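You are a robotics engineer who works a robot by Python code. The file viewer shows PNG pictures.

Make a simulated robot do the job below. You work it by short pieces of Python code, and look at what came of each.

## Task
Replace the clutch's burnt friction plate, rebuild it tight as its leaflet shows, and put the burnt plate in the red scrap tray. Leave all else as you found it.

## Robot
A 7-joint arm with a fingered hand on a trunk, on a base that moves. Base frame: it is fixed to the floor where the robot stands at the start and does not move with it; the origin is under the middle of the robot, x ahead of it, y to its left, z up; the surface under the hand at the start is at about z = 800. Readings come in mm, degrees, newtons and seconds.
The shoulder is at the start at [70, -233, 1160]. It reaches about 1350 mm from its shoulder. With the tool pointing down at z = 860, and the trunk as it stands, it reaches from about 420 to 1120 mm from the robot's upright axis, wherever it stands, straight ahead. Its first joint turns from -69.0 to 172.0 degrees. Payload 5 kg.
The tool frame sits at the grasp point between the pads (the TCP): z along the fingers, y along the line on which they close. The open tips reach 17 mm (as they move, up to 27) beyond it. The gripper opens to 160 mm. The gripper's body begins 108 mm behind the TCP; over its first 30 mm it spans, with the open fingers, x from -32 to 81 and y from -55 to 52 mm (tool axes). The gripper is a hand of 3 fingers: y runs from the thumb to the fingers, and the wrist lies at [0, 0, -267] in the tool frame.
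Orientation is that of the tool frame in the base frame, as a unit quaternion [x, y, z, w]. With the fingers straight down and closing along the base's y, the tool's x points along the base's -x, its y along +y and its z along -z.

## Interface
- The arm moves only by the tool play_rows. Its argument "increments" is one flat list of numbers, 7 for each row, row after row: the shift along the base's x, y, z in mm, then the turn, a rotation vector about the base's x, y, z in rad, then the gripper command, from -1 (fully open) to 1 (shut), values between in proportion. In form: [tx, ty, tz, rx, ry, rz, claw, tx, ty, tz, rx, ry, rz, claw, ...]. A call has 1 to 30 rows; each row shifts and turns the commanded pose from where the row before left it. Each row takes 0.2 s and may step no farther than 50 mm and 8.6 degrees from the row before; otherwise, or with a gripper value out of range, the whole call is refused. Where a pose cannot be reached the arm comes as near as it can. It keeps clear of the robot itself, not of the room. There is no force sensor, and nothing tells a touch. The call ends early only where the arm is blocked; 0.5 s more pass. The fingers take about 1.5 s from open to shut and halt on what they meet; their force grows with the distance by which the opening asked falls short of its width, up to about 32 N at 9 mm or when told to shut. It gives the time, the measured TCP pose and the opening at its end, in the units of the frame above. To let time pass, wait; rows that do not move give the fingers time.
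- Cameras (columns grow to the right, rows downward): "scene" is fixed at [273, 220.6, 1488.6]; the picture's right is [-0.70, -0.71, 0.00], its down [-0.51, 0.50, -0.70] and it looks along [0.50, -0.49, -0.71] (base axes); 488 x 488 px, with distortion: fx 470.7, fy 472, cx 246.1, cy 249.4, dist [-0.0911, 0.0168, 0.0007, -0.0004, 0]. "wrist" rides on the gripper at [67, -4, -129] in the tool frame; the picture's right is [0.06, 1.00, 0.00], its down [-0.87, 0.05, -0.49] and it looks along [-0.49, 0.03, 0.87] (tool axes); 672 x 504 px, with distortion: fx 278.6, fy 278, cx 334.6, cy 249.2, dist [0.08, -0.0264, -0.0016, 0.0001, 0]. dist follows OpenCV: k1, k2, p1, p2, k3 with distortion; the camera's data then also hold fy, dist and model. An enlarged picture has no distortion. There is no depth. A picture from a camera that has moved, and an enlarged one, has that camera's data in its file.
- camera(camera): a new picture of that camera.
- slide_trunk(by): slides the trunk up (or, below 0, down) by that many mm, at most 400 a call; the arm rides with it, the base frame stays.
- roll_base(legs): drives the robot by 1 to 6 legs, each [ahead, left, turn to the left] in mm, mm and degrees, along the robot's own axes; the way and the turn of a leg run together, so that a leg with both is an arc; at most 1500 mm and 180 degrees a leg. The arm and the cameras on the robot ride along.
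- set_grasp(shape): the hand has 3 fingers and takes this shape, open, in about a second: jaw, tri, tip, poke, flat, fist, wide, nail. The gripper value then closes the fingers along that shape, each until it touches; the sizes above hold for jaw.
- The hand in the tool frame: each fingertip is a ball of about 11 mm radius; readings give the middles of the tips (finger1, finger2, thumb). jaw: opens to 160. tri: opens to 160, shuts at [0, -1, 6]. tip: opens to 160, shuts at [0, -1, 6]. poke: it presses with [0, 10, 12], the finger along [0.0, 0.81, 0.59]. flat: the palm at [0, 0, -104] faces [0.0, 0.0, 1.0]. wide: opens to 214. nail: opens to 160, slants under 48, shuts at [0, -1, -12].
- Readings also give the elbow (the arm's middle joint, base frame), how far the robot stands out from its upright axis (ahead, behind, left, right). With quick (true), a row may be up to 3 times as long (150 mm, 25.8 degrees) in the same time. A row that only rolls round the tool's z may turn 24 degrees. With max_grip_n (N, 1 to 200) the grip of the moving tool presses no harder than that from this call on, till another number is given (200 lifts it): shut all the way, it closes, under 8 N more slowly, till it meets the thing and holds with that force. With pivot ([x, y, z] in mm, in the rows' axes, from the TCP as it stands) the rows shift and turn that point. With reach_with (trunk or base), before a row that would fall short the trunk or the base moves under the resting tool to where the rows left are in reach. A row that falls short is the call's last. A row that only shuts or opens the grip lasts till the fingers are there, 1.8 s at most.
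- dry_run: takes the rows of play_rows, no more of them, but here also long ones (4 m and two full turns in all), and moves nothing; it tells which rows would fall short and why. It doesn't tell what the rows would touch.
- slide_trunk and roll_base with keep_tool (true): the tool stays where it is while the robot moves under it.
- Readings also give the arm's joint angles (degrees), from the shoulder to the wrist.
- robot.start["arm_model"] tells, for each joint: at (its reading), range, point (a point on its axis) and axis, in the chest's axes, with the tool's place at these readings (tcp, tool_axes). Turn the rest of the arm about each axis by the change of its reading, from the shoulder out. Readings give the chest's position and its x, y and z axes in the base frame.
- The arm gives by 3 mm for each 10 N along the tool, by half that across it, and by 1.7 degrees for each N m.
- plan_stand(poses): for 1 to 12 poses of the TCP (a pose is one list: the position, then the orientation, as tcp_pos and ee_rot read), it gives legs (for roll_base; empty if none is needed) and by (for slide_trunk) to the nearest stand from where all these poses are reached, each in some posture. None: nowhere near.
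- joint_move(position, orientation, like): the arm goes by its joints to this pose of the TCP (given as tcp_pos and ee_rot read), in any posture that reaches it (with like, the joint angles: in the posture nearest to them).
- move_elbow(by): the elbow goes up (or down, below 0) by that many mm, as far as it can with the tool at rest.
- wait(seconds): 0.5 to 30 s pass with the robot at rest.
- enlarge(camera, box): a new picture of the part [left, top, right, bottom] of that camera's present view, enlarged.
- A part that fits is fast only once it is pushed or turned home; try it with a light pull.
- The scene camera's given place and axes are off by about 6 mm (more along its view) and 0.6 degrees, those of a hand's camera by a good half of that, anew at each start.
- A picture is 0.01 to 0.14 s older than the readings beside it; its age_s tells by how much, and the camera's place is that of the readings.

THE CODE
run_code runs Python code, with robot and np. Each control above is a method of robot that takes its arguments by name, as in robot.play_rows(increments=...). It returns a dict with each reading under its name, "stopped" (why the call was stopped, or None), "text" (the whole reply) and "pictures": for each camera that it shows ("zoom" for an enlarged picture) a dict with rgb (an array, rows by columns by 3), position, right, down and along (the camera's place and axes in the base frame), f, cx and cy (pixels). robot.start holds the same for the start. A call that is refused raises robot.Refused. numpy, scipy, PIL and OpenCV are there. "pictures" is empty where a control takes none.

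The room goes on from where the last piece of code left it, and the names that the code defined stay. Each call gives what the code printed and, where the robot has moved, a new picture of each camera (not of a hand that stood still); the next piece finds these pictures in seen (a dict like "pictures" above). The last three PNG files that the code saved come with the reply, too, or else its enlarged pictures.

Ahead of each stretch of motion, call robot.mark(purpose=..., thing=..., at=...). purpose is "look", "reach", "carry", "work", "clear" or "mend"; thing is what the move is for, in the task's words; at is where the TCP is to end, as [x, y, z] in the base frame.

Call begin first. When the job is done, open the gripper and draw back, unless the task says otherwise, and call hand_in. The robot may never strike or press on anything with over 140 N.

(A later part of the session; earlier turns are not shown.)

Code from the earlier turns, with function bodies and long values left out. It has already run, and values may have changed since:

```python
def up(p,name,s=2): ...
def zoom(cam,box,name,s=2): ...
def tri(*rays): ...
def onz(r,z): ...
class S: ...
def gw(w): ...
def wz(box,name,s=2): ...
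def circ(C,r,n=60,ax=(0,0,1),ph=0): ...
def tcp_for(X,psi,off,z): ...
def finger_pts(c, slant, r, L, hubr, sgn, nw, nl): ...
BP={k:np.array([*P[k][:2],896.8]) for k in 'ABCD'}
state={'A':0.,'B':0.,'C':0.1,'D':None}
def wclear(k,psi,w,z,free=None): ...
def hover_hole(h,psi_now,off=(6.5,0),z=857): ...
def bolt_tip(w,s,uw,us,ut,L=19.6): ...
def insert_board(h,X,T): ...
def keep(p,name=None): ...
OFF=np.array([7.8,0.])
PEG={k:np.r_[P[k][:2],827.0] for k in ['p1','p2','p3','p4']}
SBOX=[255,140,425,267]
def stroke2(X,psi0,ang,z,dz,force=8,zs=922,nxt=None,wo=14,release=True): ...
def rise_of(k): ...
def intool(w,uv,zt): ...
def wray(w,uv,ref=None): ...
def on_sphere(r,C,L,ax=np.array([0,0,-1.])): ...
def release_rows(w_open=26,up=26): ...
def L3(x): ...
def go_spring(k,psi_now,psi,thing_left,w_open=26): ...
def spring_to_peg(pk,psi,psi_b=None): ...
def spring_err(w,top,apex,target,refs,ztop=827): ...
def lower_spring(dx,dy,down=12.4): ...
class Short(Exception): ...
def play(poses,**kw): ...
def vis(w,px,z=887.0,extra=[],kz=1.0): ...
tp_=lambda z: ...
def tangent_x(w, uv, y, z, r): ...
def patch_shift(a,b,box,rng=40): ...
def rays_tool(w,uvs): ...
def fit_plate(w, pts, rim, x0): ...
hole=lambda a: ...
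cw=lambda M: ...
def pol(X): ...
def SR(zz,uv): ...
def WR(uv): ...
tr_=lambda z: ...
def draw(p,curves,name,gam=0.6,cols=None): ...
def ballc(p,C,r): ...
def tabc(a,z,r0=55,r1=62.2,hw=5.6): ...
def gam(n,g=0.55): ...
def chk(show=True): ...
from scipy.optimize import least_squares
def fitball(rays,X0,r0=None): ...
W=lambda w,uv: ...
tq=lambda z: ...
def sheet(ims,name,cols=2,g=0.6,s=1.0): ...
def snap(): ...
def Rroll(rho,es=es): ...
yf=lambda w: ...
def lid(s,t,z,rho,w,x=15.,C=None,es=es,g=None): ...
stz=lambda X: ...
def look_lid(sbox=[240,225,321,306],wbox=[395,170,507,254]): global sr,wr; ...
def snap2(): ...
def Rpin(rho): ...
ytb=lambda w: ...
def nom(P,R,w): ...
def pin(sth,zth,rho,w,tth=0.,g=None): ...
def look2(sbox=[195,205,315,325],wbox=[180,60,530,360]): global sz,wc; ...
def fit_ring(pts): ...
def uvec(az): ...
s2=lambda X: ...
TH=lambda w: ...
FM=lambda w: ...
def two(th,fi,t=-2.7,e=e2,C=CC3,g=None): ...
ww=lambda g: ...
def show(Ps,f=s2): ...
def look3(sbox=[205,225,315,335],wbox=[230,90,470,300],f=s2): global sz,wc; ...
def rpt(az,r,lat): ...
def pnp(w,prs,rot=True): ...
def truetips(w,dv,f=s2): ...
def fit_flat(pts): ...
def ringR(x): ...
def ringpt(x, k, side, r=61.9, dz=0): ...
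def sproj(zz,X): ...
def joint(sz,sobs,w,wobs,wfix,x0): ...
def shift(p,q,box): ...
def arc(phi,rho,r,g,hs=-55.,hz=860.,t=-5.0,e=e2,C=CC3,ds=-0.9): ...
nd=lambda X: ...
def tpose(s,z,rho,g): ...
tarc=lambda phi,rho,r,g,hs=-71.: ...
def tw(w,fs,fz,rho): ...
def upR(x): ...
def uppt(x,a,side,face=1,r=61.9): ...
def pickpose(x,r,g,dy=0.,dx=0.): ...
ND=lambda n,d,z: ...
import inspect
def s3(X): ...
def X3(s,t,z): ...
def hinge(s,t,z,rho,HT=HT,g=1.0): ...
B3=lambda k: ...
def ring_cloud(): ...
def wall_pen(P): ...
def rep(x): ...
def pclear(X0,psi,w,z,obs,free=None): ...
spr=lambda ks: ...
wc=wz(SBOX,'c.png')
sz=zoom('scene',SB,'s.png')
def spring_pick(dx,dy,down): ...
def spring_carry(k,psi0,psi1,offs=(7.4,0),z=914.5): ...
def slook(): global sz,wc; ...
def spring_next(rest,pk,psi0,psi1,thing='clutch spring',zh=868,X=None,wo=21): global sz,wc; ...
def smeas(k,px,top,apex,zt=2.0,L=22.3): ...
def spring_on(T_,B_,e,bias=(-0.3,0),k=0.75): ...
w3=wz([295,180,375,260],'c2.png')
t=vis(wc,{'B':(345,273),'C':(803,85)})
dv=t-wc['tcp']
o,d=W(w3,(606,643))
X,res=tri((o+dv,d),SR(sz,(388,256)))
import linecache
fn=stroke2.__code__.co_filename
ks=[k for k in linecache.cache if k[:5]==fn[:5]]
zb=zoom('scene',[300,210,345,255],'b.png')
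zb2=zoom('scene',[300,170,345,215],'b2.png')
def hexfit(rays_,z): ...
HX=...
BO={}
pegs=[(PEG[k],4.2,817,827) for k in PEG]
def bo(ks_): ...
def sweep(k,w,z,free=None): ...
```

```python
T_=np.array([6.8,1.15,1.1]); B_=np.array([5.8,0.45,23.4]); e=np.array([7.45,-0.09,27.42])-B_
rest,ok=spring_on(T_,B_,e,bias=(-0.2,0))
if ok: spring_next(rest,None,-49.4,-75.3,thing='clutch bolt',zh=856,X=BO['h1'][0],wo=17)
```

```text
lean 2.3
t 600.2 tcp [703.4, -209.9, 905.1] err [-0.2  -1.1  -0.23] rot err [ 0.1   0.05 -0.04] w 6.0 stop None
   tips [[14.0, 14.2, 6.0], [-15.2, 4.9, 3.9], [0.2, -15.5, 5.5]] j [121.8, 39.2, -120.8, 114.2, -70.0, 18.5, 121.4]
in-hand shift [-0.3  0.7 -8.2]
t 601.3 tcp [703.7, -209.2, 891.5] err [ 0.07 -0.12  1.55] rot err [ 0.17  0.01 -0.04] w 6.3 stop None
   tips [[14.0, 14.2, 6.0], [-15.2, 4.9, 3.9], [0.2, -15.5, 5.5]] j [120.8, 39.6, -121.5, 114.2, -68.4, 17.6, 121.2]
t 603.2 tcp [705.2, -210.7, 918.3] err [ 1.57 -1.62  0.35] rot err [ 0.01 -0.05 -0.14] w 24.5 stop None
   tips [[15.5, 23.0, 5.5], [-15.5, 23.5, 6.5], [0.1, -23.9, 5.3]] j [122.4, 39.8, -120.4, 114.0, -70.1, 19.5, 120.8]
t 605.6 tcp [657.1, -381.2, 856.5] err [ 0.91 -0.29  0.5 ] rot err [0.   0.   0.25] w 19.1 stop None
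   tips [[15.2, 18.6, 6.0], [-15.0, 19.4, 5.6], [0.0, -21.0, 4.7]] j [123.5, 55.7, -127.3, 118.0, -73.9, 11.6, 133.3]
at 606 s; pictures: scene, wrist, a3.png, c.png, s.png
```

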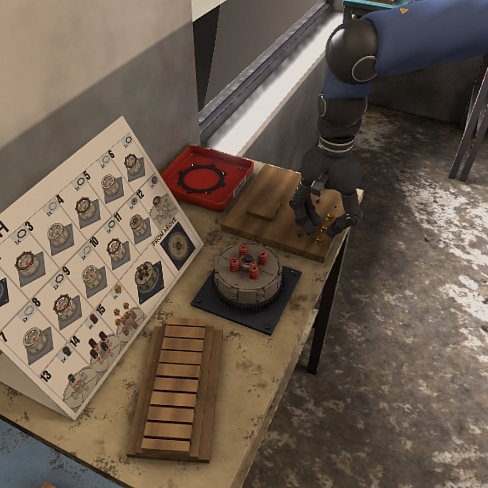

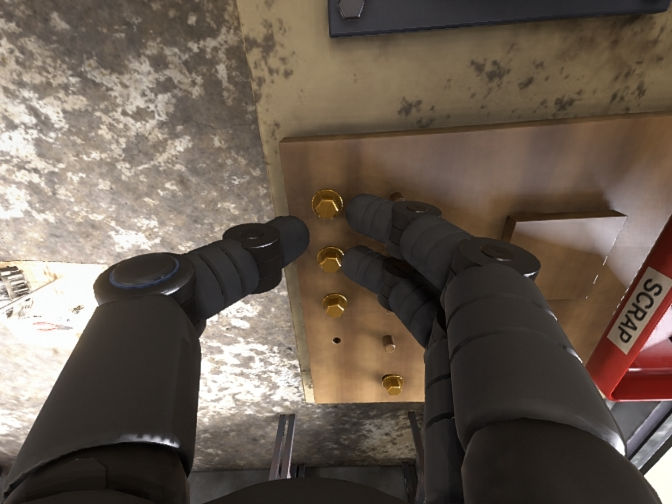

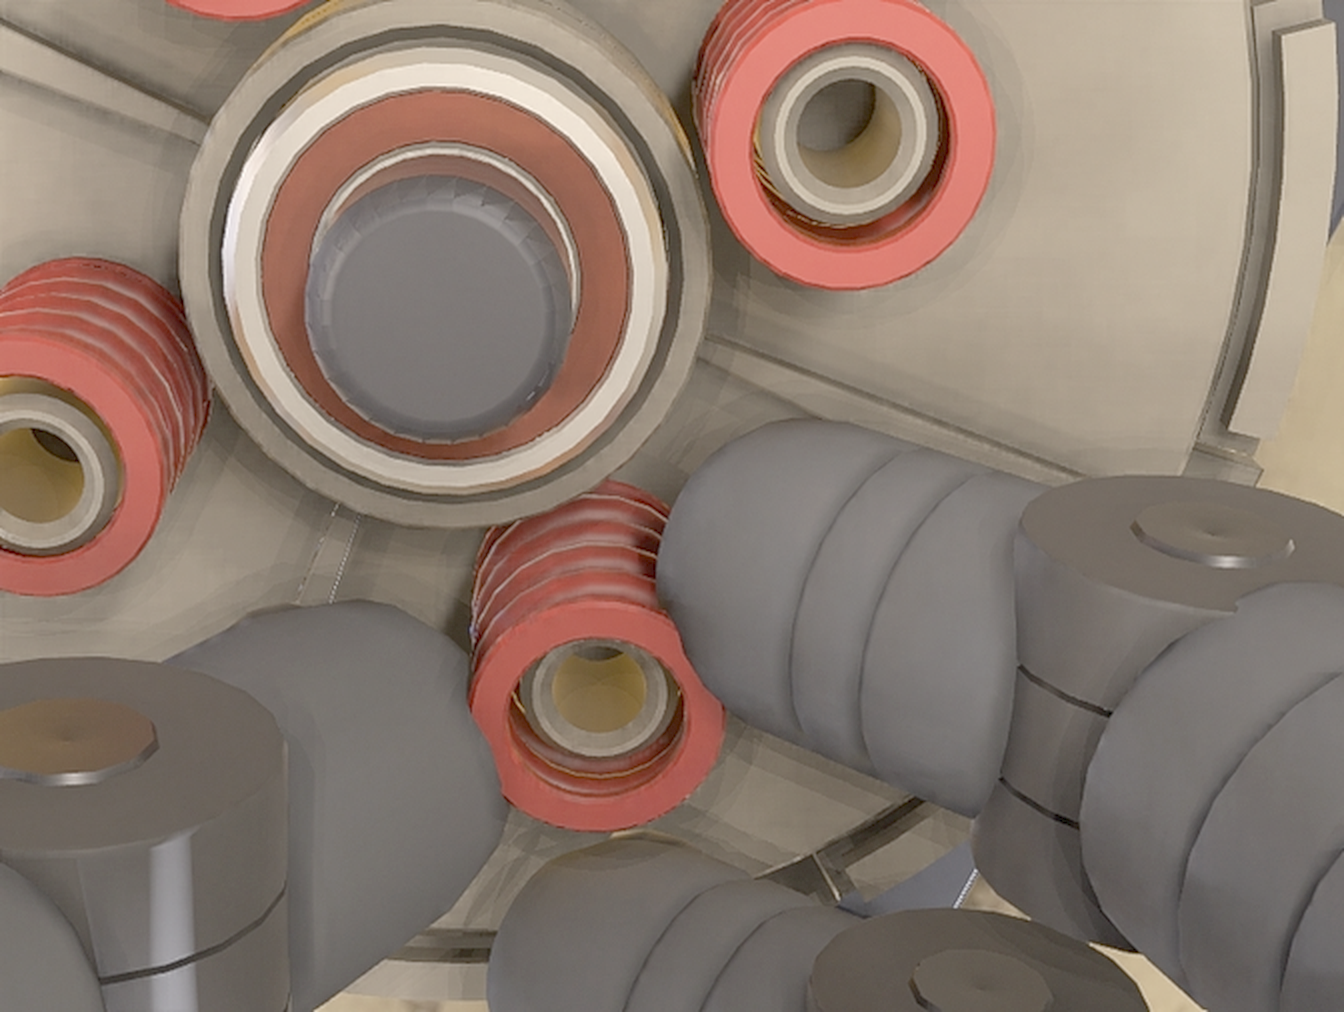

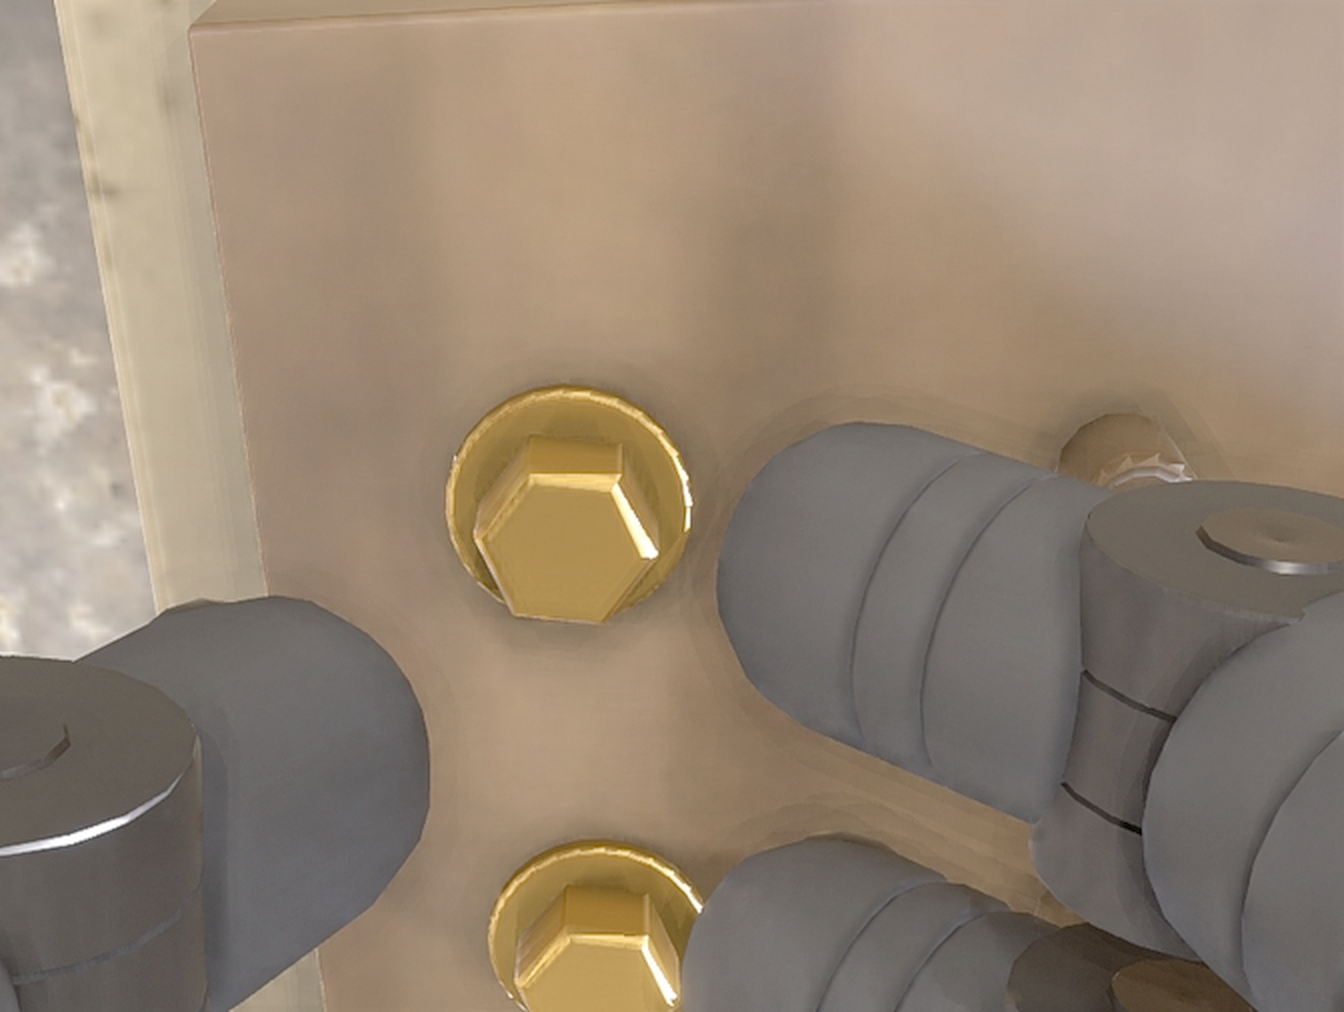

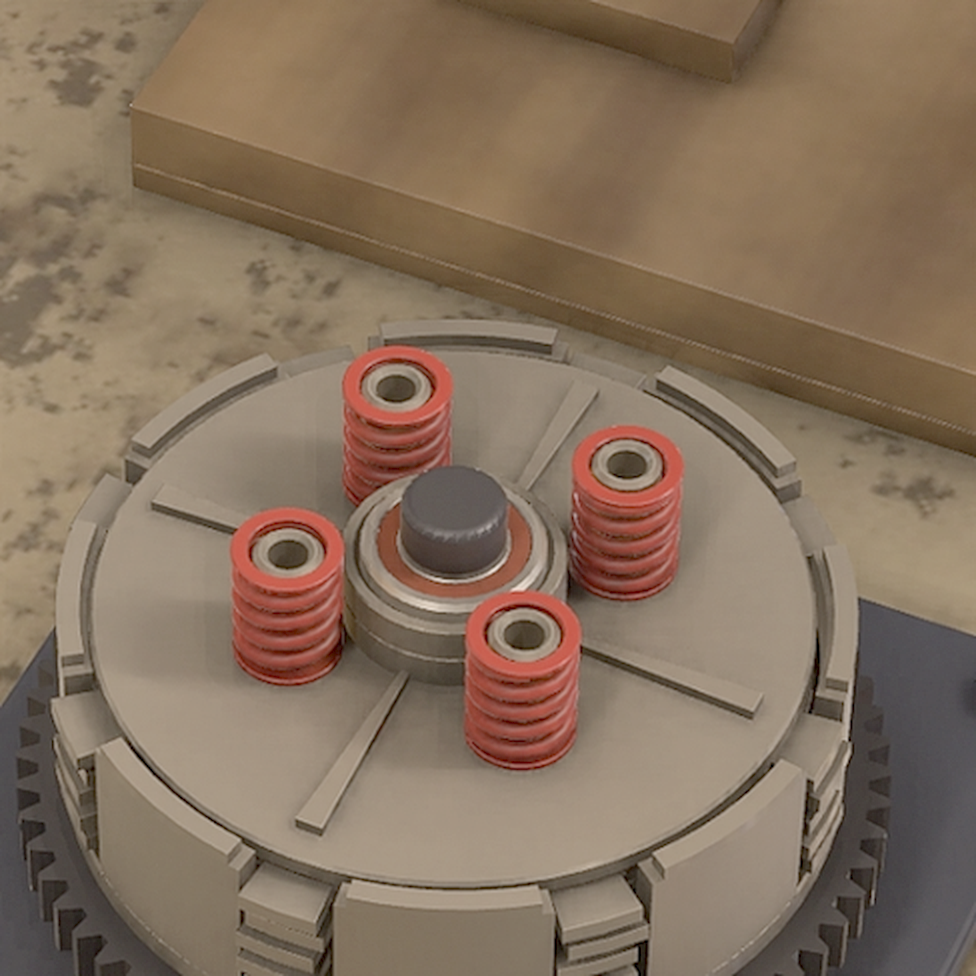

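```python
for zt in (25,26,27,28,29,30):
    c=intool(wc,(566,548),zt); f=intool(wc,(569,507),zt+8.3); od=np.linalg.norm(intool(wc,(446,504),zt+8.5)-intool(wc,(692,511),zt+8.5))
    print(zt,np.round(c,2),np.round(f,2),round(od,2),'h1-h2',np.linalg.norm(intool(wc,(570,386),zt+9.6)-intool(wc,(604,840),zt+9.6)).round(2))
sb_=zoom('scene',[295,205,350,260],'s.png'); gam('s.png')
print(wc['tcp'],S.p)
```

```text
25 [ 8.98 -1.23 25.  ] [ 9.04 -1.23 33.3 ] 18.76 h1-h2 38.8
26 [ 8.58 -1.24 26.  ] [ 8.66 -1.24 34.3 ] 18.88 h1-h2 39.04
27 [ 8.19 -1.25 27.  ] [ 8.29 -1.25 35.3 ] 19.0 h1-h2 39.28
28 [ 7.79 -1.26 28.  ] [ 7.92 -1.26 36.3 ] 19.11 h1-h2 39.52
29 [ 7.4  -1.27 29.  ] [ 7.54 -1.27 37.3 ] 19.23 h1-h2 39.76
30 [ 7.01 -1.28 30.  ] [ 7.17 -1.28 38.3 ] 19.35 h1-h2 40.0
[ 657.62 -380.97  855.98] [ 656.19 -380.91  856.  ]
at 606 s; pictures: s.png
```

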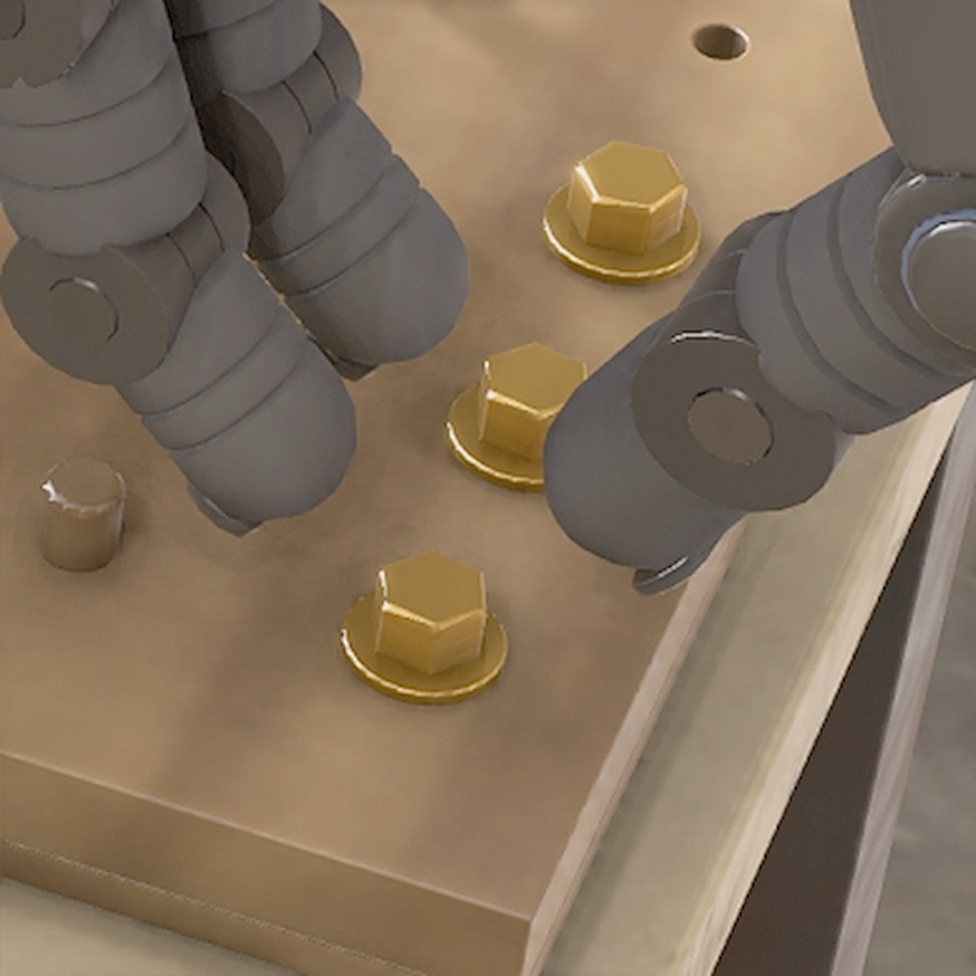

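```python
def ballpose(sb_,pts_s,pts_w,bolt_s,bolt_w,r,x0):
    # ball centre in the tool frame from wrist and scene outline points, tied by the bolt head seen in both
    Bw=onz(SR(sb_,bolt_s),827.2); out=[]
    def f(x):
        zt=x[3]; c=intool(wc,bolt_w,zt); T=Bw-wc['Rt'].apply(c); X=T+wc['Rt'].apply(x[:3]); res=[]
        for u in pts_s:
            o,d=SR(sb_,u); res.append(np.linalg.norm(np.cross(X-o,d))-r)
        for o,d in rays_tool(wc,pts_w): res.append(np.linalg.norm(np.cross(x[:3]-o,d))-r)
        res.append((x[2]-x0[2])*2); res.append((x[0]-x0[0])*0.5)
        return res
    s=least_squares(f,np.r_[x0,27.]); return s.x,np.round(s.fun,2),Bw
x,res,Bw=ballpose(sb_,[(356,432),(340,485),(290,518)],[(718,575),(750,478),(770,700)],(431,591),(566,548),10.2,[15,19,6]); print(x,res)
x2_,res,_=ballpose(sb_,[(544,470),(570,535),(565,405)],[(429,770),(385,655),(400,850)],(431,591),(566,548),11.9,[0,-21,5]); print(x2_,res)
zt=(x[3]+x2_[3])/2; T=Bw-wc['Rt'].apply(intool(wc,(566,548),zt))
for nm,u,xx in (('f1 nail',(243,534),21),('thumb nail',(645,594),7)):
    o,d=SR(sb_,u); o=wc['Rt'].inv().apply(o-T); d=wc['Rt'].inv().apply(d); print(nm,[np.round(o+d*(q-o[0])/d[0],1) for q in (xx-2,xx,xx+1)])
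```

```text
[15.32 18.78  6.01 26.92] [ 0.13  0.18 -0.14 -0.21  0.14 -0.16  0.01  0.16]
[ -0.07 -21.84   5.01  28.16] [-0.16 -0.21 -0.16  0.41  0.19 -0.19  0.02 -0.03]
f1 nail [array([19. , 18.3, 19. ]), array([21. , 17.5, 17. ]), array([22. , 17.2, 16. ])]
thumb nail [array([  5. , -25.4,  18.6]), array([  7. , -26. ,  16.6]), array([  8. , -26.3,  15.7])]
at 606 s; pictures: none, as the robot has not moved
```

```python
def bolt_pick(c,depth=9.9,force=6):
    p0=S.p.copy(); d=S.R.apply([c[0]-7.6,c[1]-0.3,0]); down=c[2]-depth; g=gw(13)
    rows=[(p0+d*min(1,3*f)+[0,0,-down*f],S.R,g) for f in (0.2,0.6,0.9,1)]; rows.append((rows[-1][0],S.R,1.0))
    play(rows,max_grip_n=force); print('width',S.last['width'])
def blook(sbox):
    global wc,sb_
    wc=wz([295,180,375,260],'c.png'); gam('c.png'); sb_=zoom('scene',sbox,'s.png'); gam('s.png')
bolt_pick(intool(wc,(566,548),27.5))
w0=wz([295,180,375,260],'c0.png'); gam('c0.png')
robot.mark(purpose='carry',thing='clutch bolt',at=L3(tcp_for(BP['A'],235,OFF,911)))
p0=S.p.copy(); play([(p0+[0,0,dz],S.R,1.0) for dz in (1.5,4)])
blook([300,215,340,255])
```

```text
t 607.5 tcp [653.9, -381.7, 839.3] err [-0.68 -0.78  0.9 ] rot err [0.   0.   0.25] w 0.6 stop None
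   tips [[14.3, 15.0, 7.4], [-15.1, 8.4, 5.2], [-0.2, -10.8, 4.9]] j [122.3, 55.8, -128.3, 118.2, -72.5, 10.1, 133.3]
width 0.6
t 608.4 tcp [653.8, -381.1, 841.0] err [-0.78 -0.18 -1.4 ] rot err [0.   0.   0.25] w 1.0 stop None
   tips [[15.2, 11.3, 5.1], [-15.5, 5.8, 5.1], [-0.2, -8.6, 2.6]] j [122.5, 55.8, -128.1, 118.3, -72.7, 10.3, 133.4]
at 608 s; pictures: scene, wrist, c0.png, c.png, s.png
```

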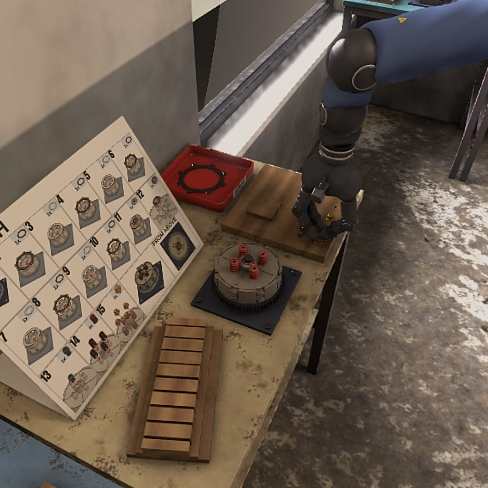

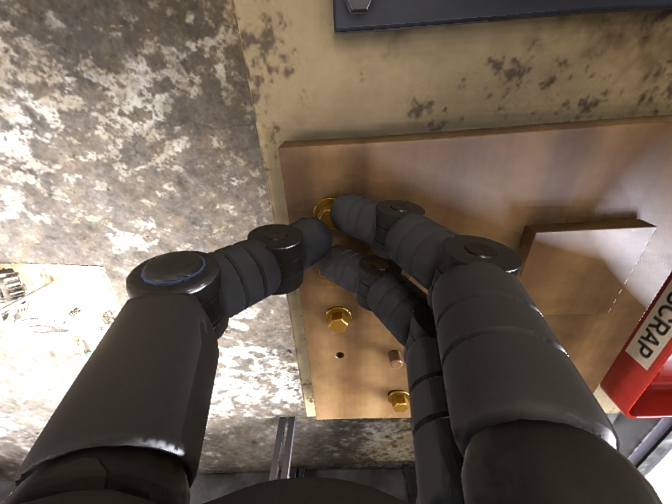

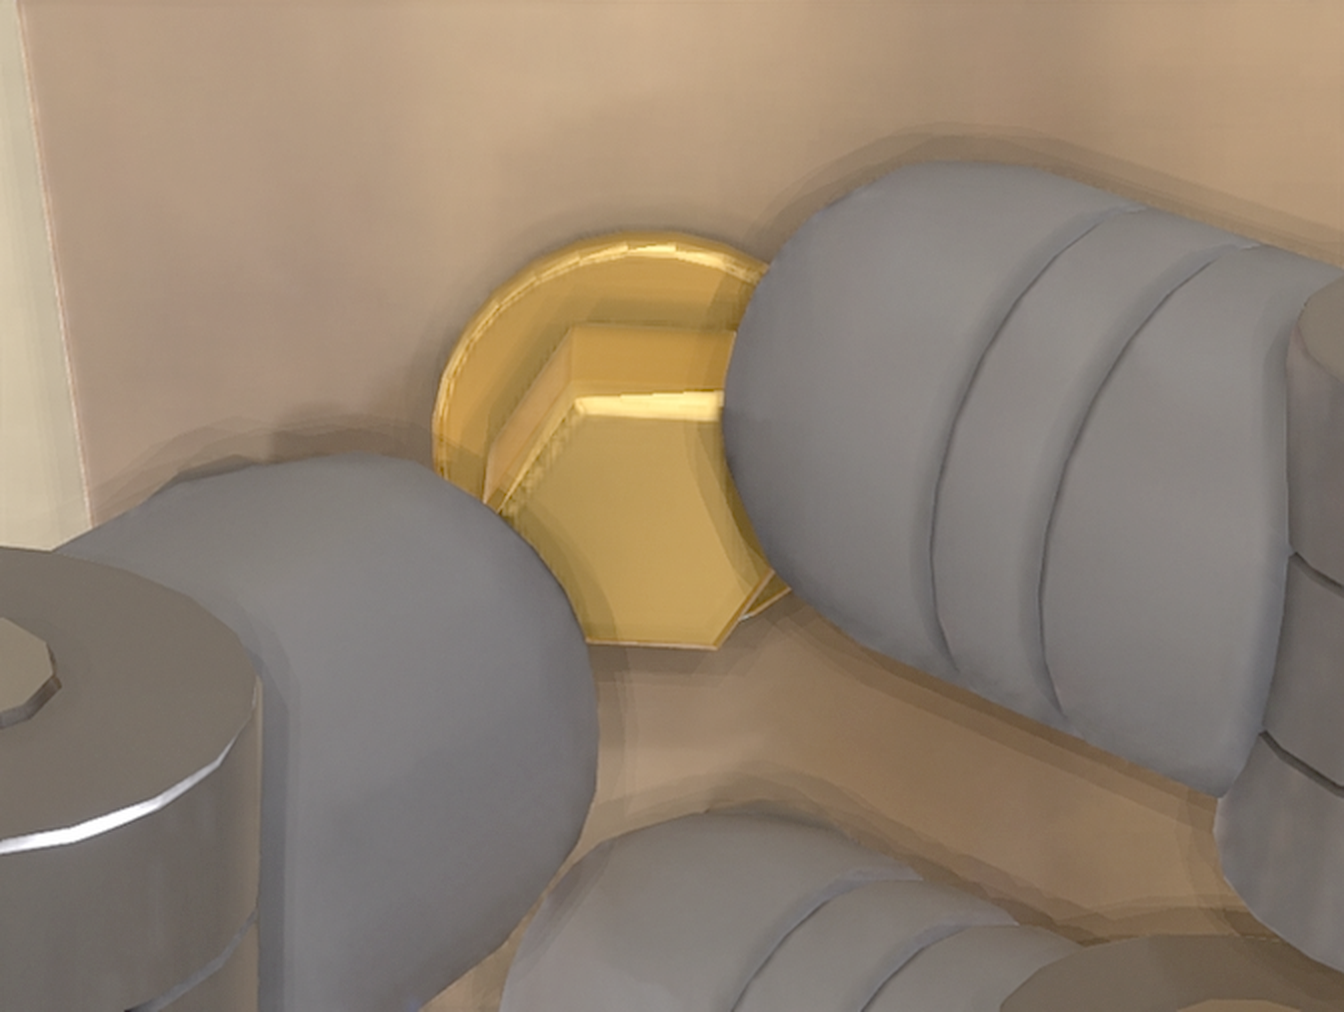

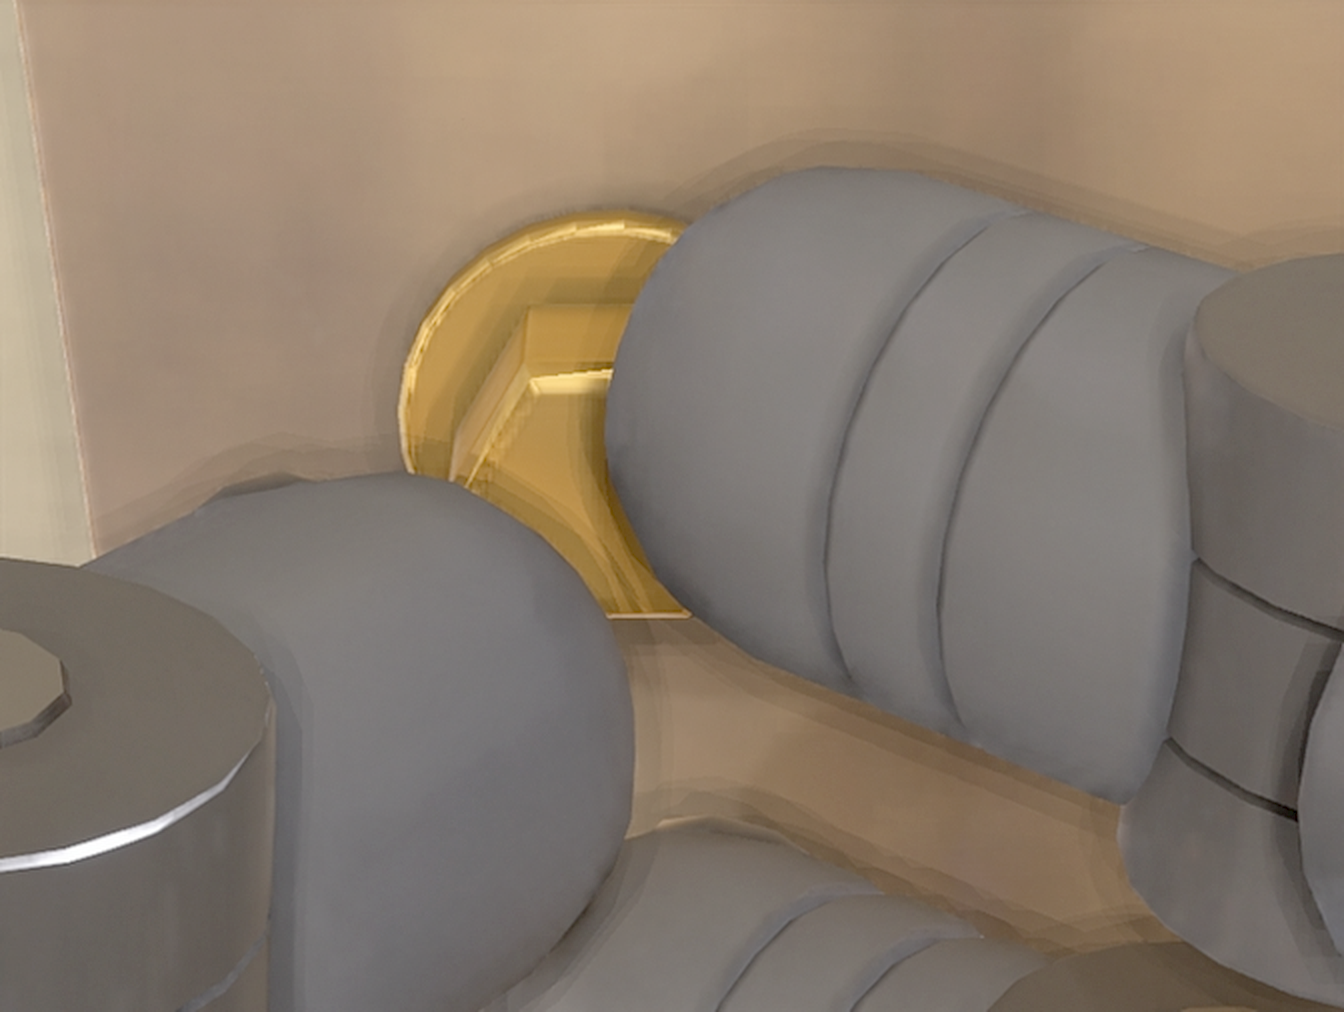

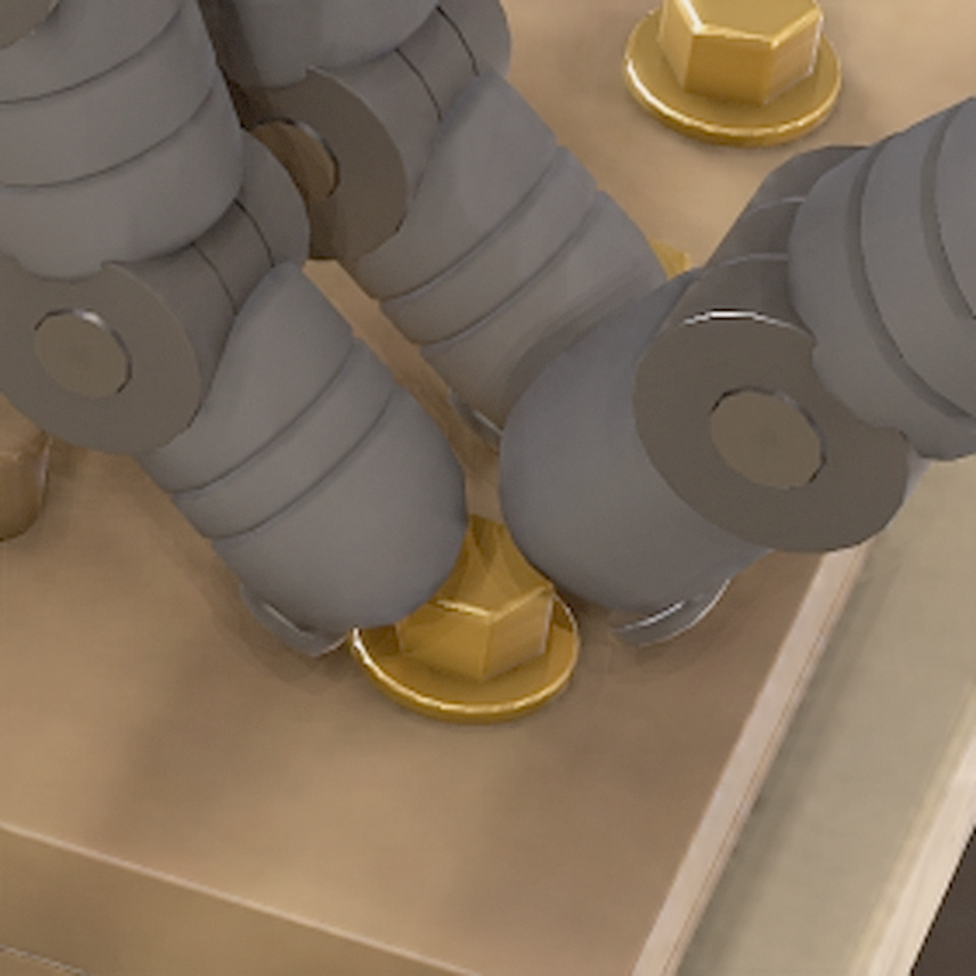

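```python
for nm,w_,uv in (('c0',w0,(649,522)),('c',wc,(610,497))):
    for zt in (9,11,13,15): print(nm,zt,np.round(intool(w_,uv,zt),2))
print('flange near apex/left c0',[np.round(intool(w0,u,19.5),1) for u in ((650,231),(433,440))])
x,res,Bw=ballpose(sb_,[(467,510),(440,592),(385,626)],[(607,430),(650,262),(680,606)],(479,570),(610,497),10.2,[15,11,5.5]); print(x,res)
x2_,res,_=ballpose(sb_,[(499,480),(530,568),(530,380)],[(635,740),(585,585),(607,880)],(479,570),(610,497),11.9,[0,-9,3.5]); print(x2_,res)
zt=(x[3]+x2_[3])/2; T=Bw-wc['Rt'].apply(intool(wc,(610,497),zt)); print('true tcp',T,S.p)
for nm,u,xx in (('f1 nail',(315,656),18),('thumb nail',(640,646),3)):
    o,d=SR(sb_,u); o=wc['Rt'].inv().apply(o-T); d=wc['Rt'].inv().apply(d); print(nm,[np.round(o+d*(q-o[0])/d[0],1) for q in (xx-3,xx,xx+3)])
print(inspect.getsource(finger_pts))
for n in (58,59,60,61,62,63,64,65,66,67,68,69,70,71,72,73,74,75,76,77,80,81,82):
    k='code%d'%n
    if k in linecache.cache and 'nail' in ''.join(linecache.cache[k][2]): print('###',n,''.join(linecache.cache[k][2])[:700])
```

```text
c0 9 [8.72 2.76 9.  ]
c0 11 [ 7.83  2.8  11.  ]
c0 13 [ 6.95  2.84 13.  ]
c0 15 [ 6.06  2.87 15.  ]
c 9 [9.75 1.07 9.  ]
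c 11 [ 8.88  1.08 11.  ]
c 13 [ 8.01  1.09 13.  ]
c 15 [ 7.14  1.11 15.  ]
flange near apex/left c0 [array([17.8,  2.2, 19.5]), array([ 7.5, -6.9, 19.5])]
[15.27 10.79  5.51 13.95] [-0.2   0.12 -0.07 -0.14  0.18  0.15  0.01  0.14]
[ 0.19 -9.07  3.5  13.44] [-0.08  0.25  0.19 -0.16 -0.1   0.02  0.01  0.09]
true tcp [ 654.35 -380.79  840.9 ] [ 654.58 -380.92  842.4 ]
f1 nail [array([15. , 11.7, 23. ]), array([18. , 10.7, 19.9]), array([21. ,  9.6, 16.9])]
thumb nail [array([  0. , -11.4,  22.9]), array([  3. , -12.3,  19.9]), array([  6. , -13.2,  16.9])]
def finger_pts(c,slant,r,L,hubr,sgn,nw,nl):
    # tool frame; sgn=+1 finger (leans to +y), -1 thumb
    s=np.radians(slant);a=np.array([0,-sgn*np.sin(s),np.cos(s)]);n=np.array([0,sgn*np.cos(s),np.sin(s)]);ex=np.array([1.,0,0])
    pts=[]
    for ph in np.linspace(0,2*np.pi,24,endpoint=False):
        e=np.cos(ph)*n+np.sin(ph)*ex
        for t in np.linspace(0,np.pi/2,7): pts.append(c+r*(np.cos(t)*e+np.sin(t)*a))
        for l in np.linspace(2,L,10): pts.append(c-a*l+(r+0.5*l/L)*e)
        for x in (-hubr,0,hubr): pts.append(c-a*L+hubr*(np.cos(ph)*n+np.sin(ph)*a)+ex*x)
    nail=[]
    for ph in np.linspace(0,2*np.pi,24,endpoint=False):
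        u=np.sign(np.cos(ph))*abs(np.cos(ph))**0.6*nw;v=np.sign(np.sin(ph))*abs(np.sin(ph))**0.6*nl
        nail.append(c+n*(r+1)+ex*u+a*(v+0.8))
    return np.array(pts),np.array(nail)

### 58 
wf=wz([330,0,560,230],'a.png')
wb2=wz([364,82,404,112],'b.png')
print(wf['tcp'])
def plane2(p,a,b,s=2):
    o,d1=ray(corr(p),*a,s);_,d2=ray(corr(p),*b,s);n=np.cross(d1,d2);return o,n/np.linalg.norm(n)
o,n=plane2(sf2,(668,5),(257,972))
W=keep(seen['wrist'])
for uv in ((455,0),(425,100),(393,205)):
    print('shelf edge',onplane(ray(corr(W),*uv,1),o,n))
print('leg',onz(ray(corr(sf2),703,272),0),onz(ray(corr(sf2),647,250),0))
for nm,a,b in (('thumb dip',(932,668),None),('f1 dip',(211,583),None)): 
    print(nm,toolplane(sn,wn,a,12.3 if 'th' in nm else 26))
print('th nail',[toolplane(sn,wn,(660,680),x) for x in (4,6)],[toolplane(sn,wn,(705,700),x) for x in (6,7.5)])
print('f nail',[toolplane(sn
at 608 s; pictures: none, as the robot has not moved
```

```python
robot.mark(purpose='mend',thing='clutch bolt',at=L3(tcp_for(BO['h1'][0],-75.3,OFF,819)))
p0=S.p.copy()
play([(p0+[0,0,6],S.R,gw(14)),(p0+[0,0,16],S.R,gw(30)),(p0+[0,0,21],S.R,gw(48))])
r=robot.set_grasp(shape='nail'); S.last=r; S.g=-1.0
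hv=tcp_for(BO['h1'][0],-75.3,(7.6,0),836)
ws_=[140,118,96,74,52,34,22,22,22]; zs_=[863,862,861,860,858,854,847,840,836]
play([(np.r_[hv[:2],z_],S.R,gw(w_)) for w_,z_ in zip(ws_,zs_)])
wc=wz(SBOX,'c.png'); gam('c.png'); sb_=zoom('scene',[295,205,350,260],'s.png'); gam('s.png')
```

```text
t 609.5 tcp [652.5, -381.8, 863.5] err [-2.08 -0.88  0.1 ] rot err [0.   0.   0.25] w 45.6 stop None
   tips [[15.0, 33.5, 5.7], [-14.3, 34.1, 6.3], [-0.2, -34.4, 5.3]] j [123.9, 56.1, -127.1, 118.5, -74.4, 11.8, 133.3]
t 612.7 tcp [657.0, -380.6, 834.7] err [ 0.86  0.11 -1.3 ] rot err [0.   0.   0.25] w 38.0 stop None
   tips [[14.8, 22.9, -12.1], [-14.9, 23.3, -12.0], [0.4, -31.1, -12.9]] j [121.6, 55.7, -127.9, 118.0, -72.4, 9.8, 133.3]
at 613 s; pictures: scene, wrist, c.png, s.png
```

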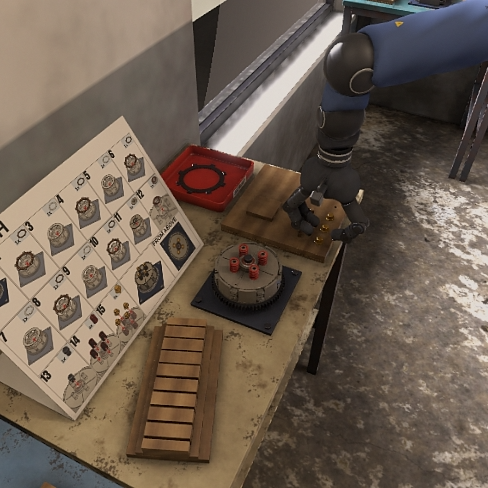

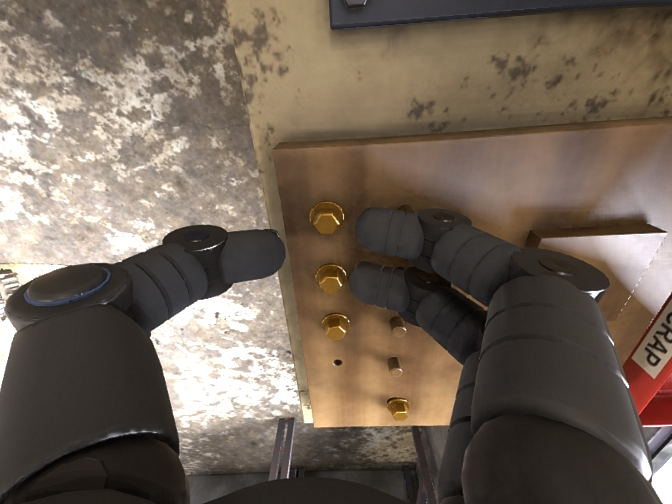

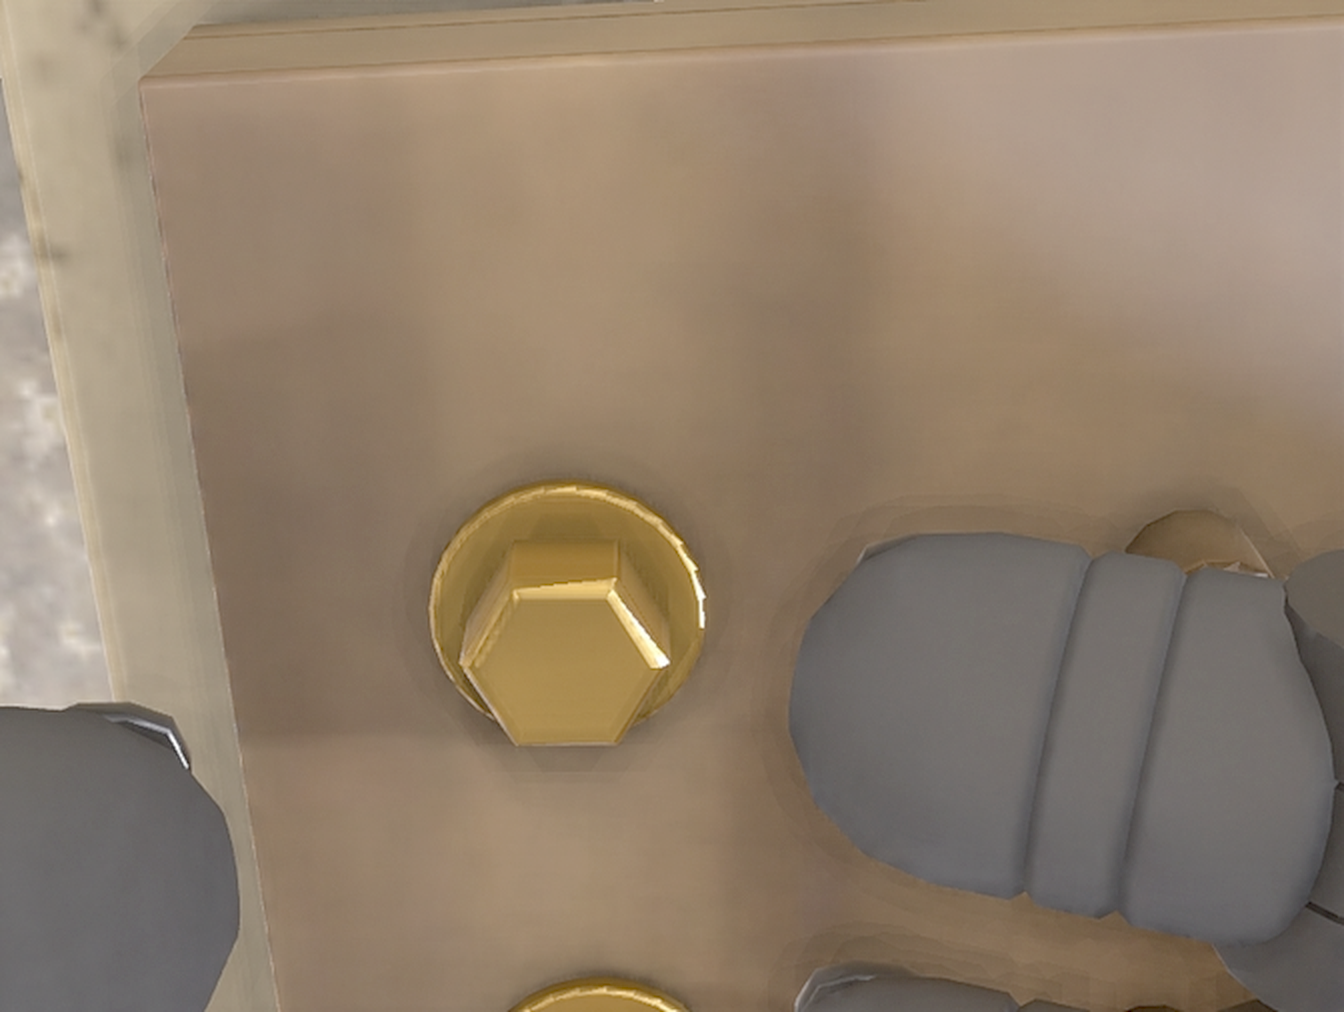

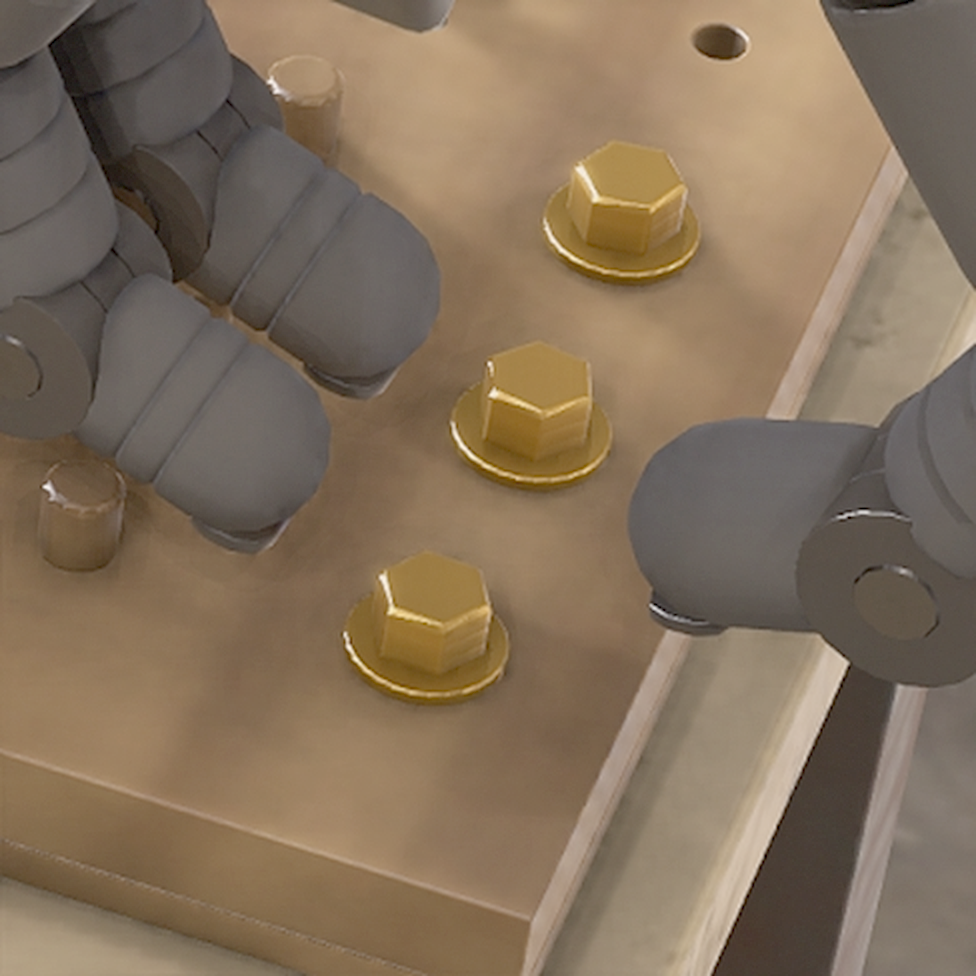

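```python
r=robot.camera(camera='wrist')
Bw=onz(SR(sb_,(432,590)),827.2)
def f(x):
    zt=x[0]; c=intool(wc,(565,665),zt); T=Bw-wc['Rt'].apply(c); res=[]
    for cen,rr_,ps,pw in ((x[1:4],10.2,[(330,440),(312,490),(260,524)],[(790,705),(815,610),(860,850)]),(x[4:7],11.9,[(628,520),(650,455),(648,590)],[(240,900),(205,785),(225,985)])):
        X=T+wc['Rt'].apply(cen)
        for u in ps: o,d=SR(sb_,u); res.append(np.linalg.norm(np.cross(X-o,d))-rr_)
        for o,d in rays_tool(wc,pw): res.append(np.linalg.norm(np.cross(cen-o,d))-rr_)
    res+=[(x[1]-15)*0.5,x[4]*0.5,(x[3]+11.5)*1,(x[6]+13)*1]
    return res
s=least_squares(f,[8,15,23,-12,0,-31,-13]); print(np.round(s.x,2),np.round(s.fun,2))
zt=s.x[0]; cb=intool(wc,(565,665),zt); T=Bw-wc['Rt'].apply(cb); print('bolt',cb,'tcp',T,S.p)
def splane(u,xx):
    o,d=SR(sb_,u); o=wc['Rt'].inv().apply(o-T); d=wc['Rt'].inv().apply(d); return np.round(o+d*(xx-o[0])/d[0],1)
print('f1 DIP',splane((12,368),26),'th DIP',splane((895,602),12.3))
print('f1 nail',[splane((255,553),q) for q in (19,20,21)],[splane((288,522),q) for q in (13,15,17)],'th nail',[splane((690,635),q) for q in (5,6,7)],[splane((651,600),q) for q in (0,2,4)])
Wf=keep(r['pictures']['wrist']); up(Wf,'c.png',2); gam('c.png')
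```

```text
[  6.23  14.9   22.56 -11.64  -0.3  -31.46 -12.84] [ 0.17 -0.07 -0.28 -0.07  0.23 -0.09 -0.42 -0.18  0.2   0.05  0.14  0.33 -0.05 -0.15 -0.14  0.16]
bolt [ 8.2  -0.75  6.23] tcp [ 656.86 -380.75  833.43] [ 656.14 -380.71  836.  ]
f1 DIP [ 26.   46.6 -20.3] th DIP [ 12.3 -54.9 -22.2]
f1 nail [array([19. , 17.2,  0.3]), array([20. , 16.9, -0.7]), array([21. , 16.5, -1.8])] [array([13. , 16. , -0.4]), array([15. , 15.2, -2.3]), array([17. , 14.5, -4.3])] th nail [array([  5. , -30.7,   1.1]), array([  6. , -31. ,   0.2]), array([  7. , -31.3,  -0.8])] [array([  0. , -24. ,   3.1]), array([  2. , -24.6,   1.1]), array([  4. , -25.2,  -0.8])]
at 613 s; pictures: c.png
```

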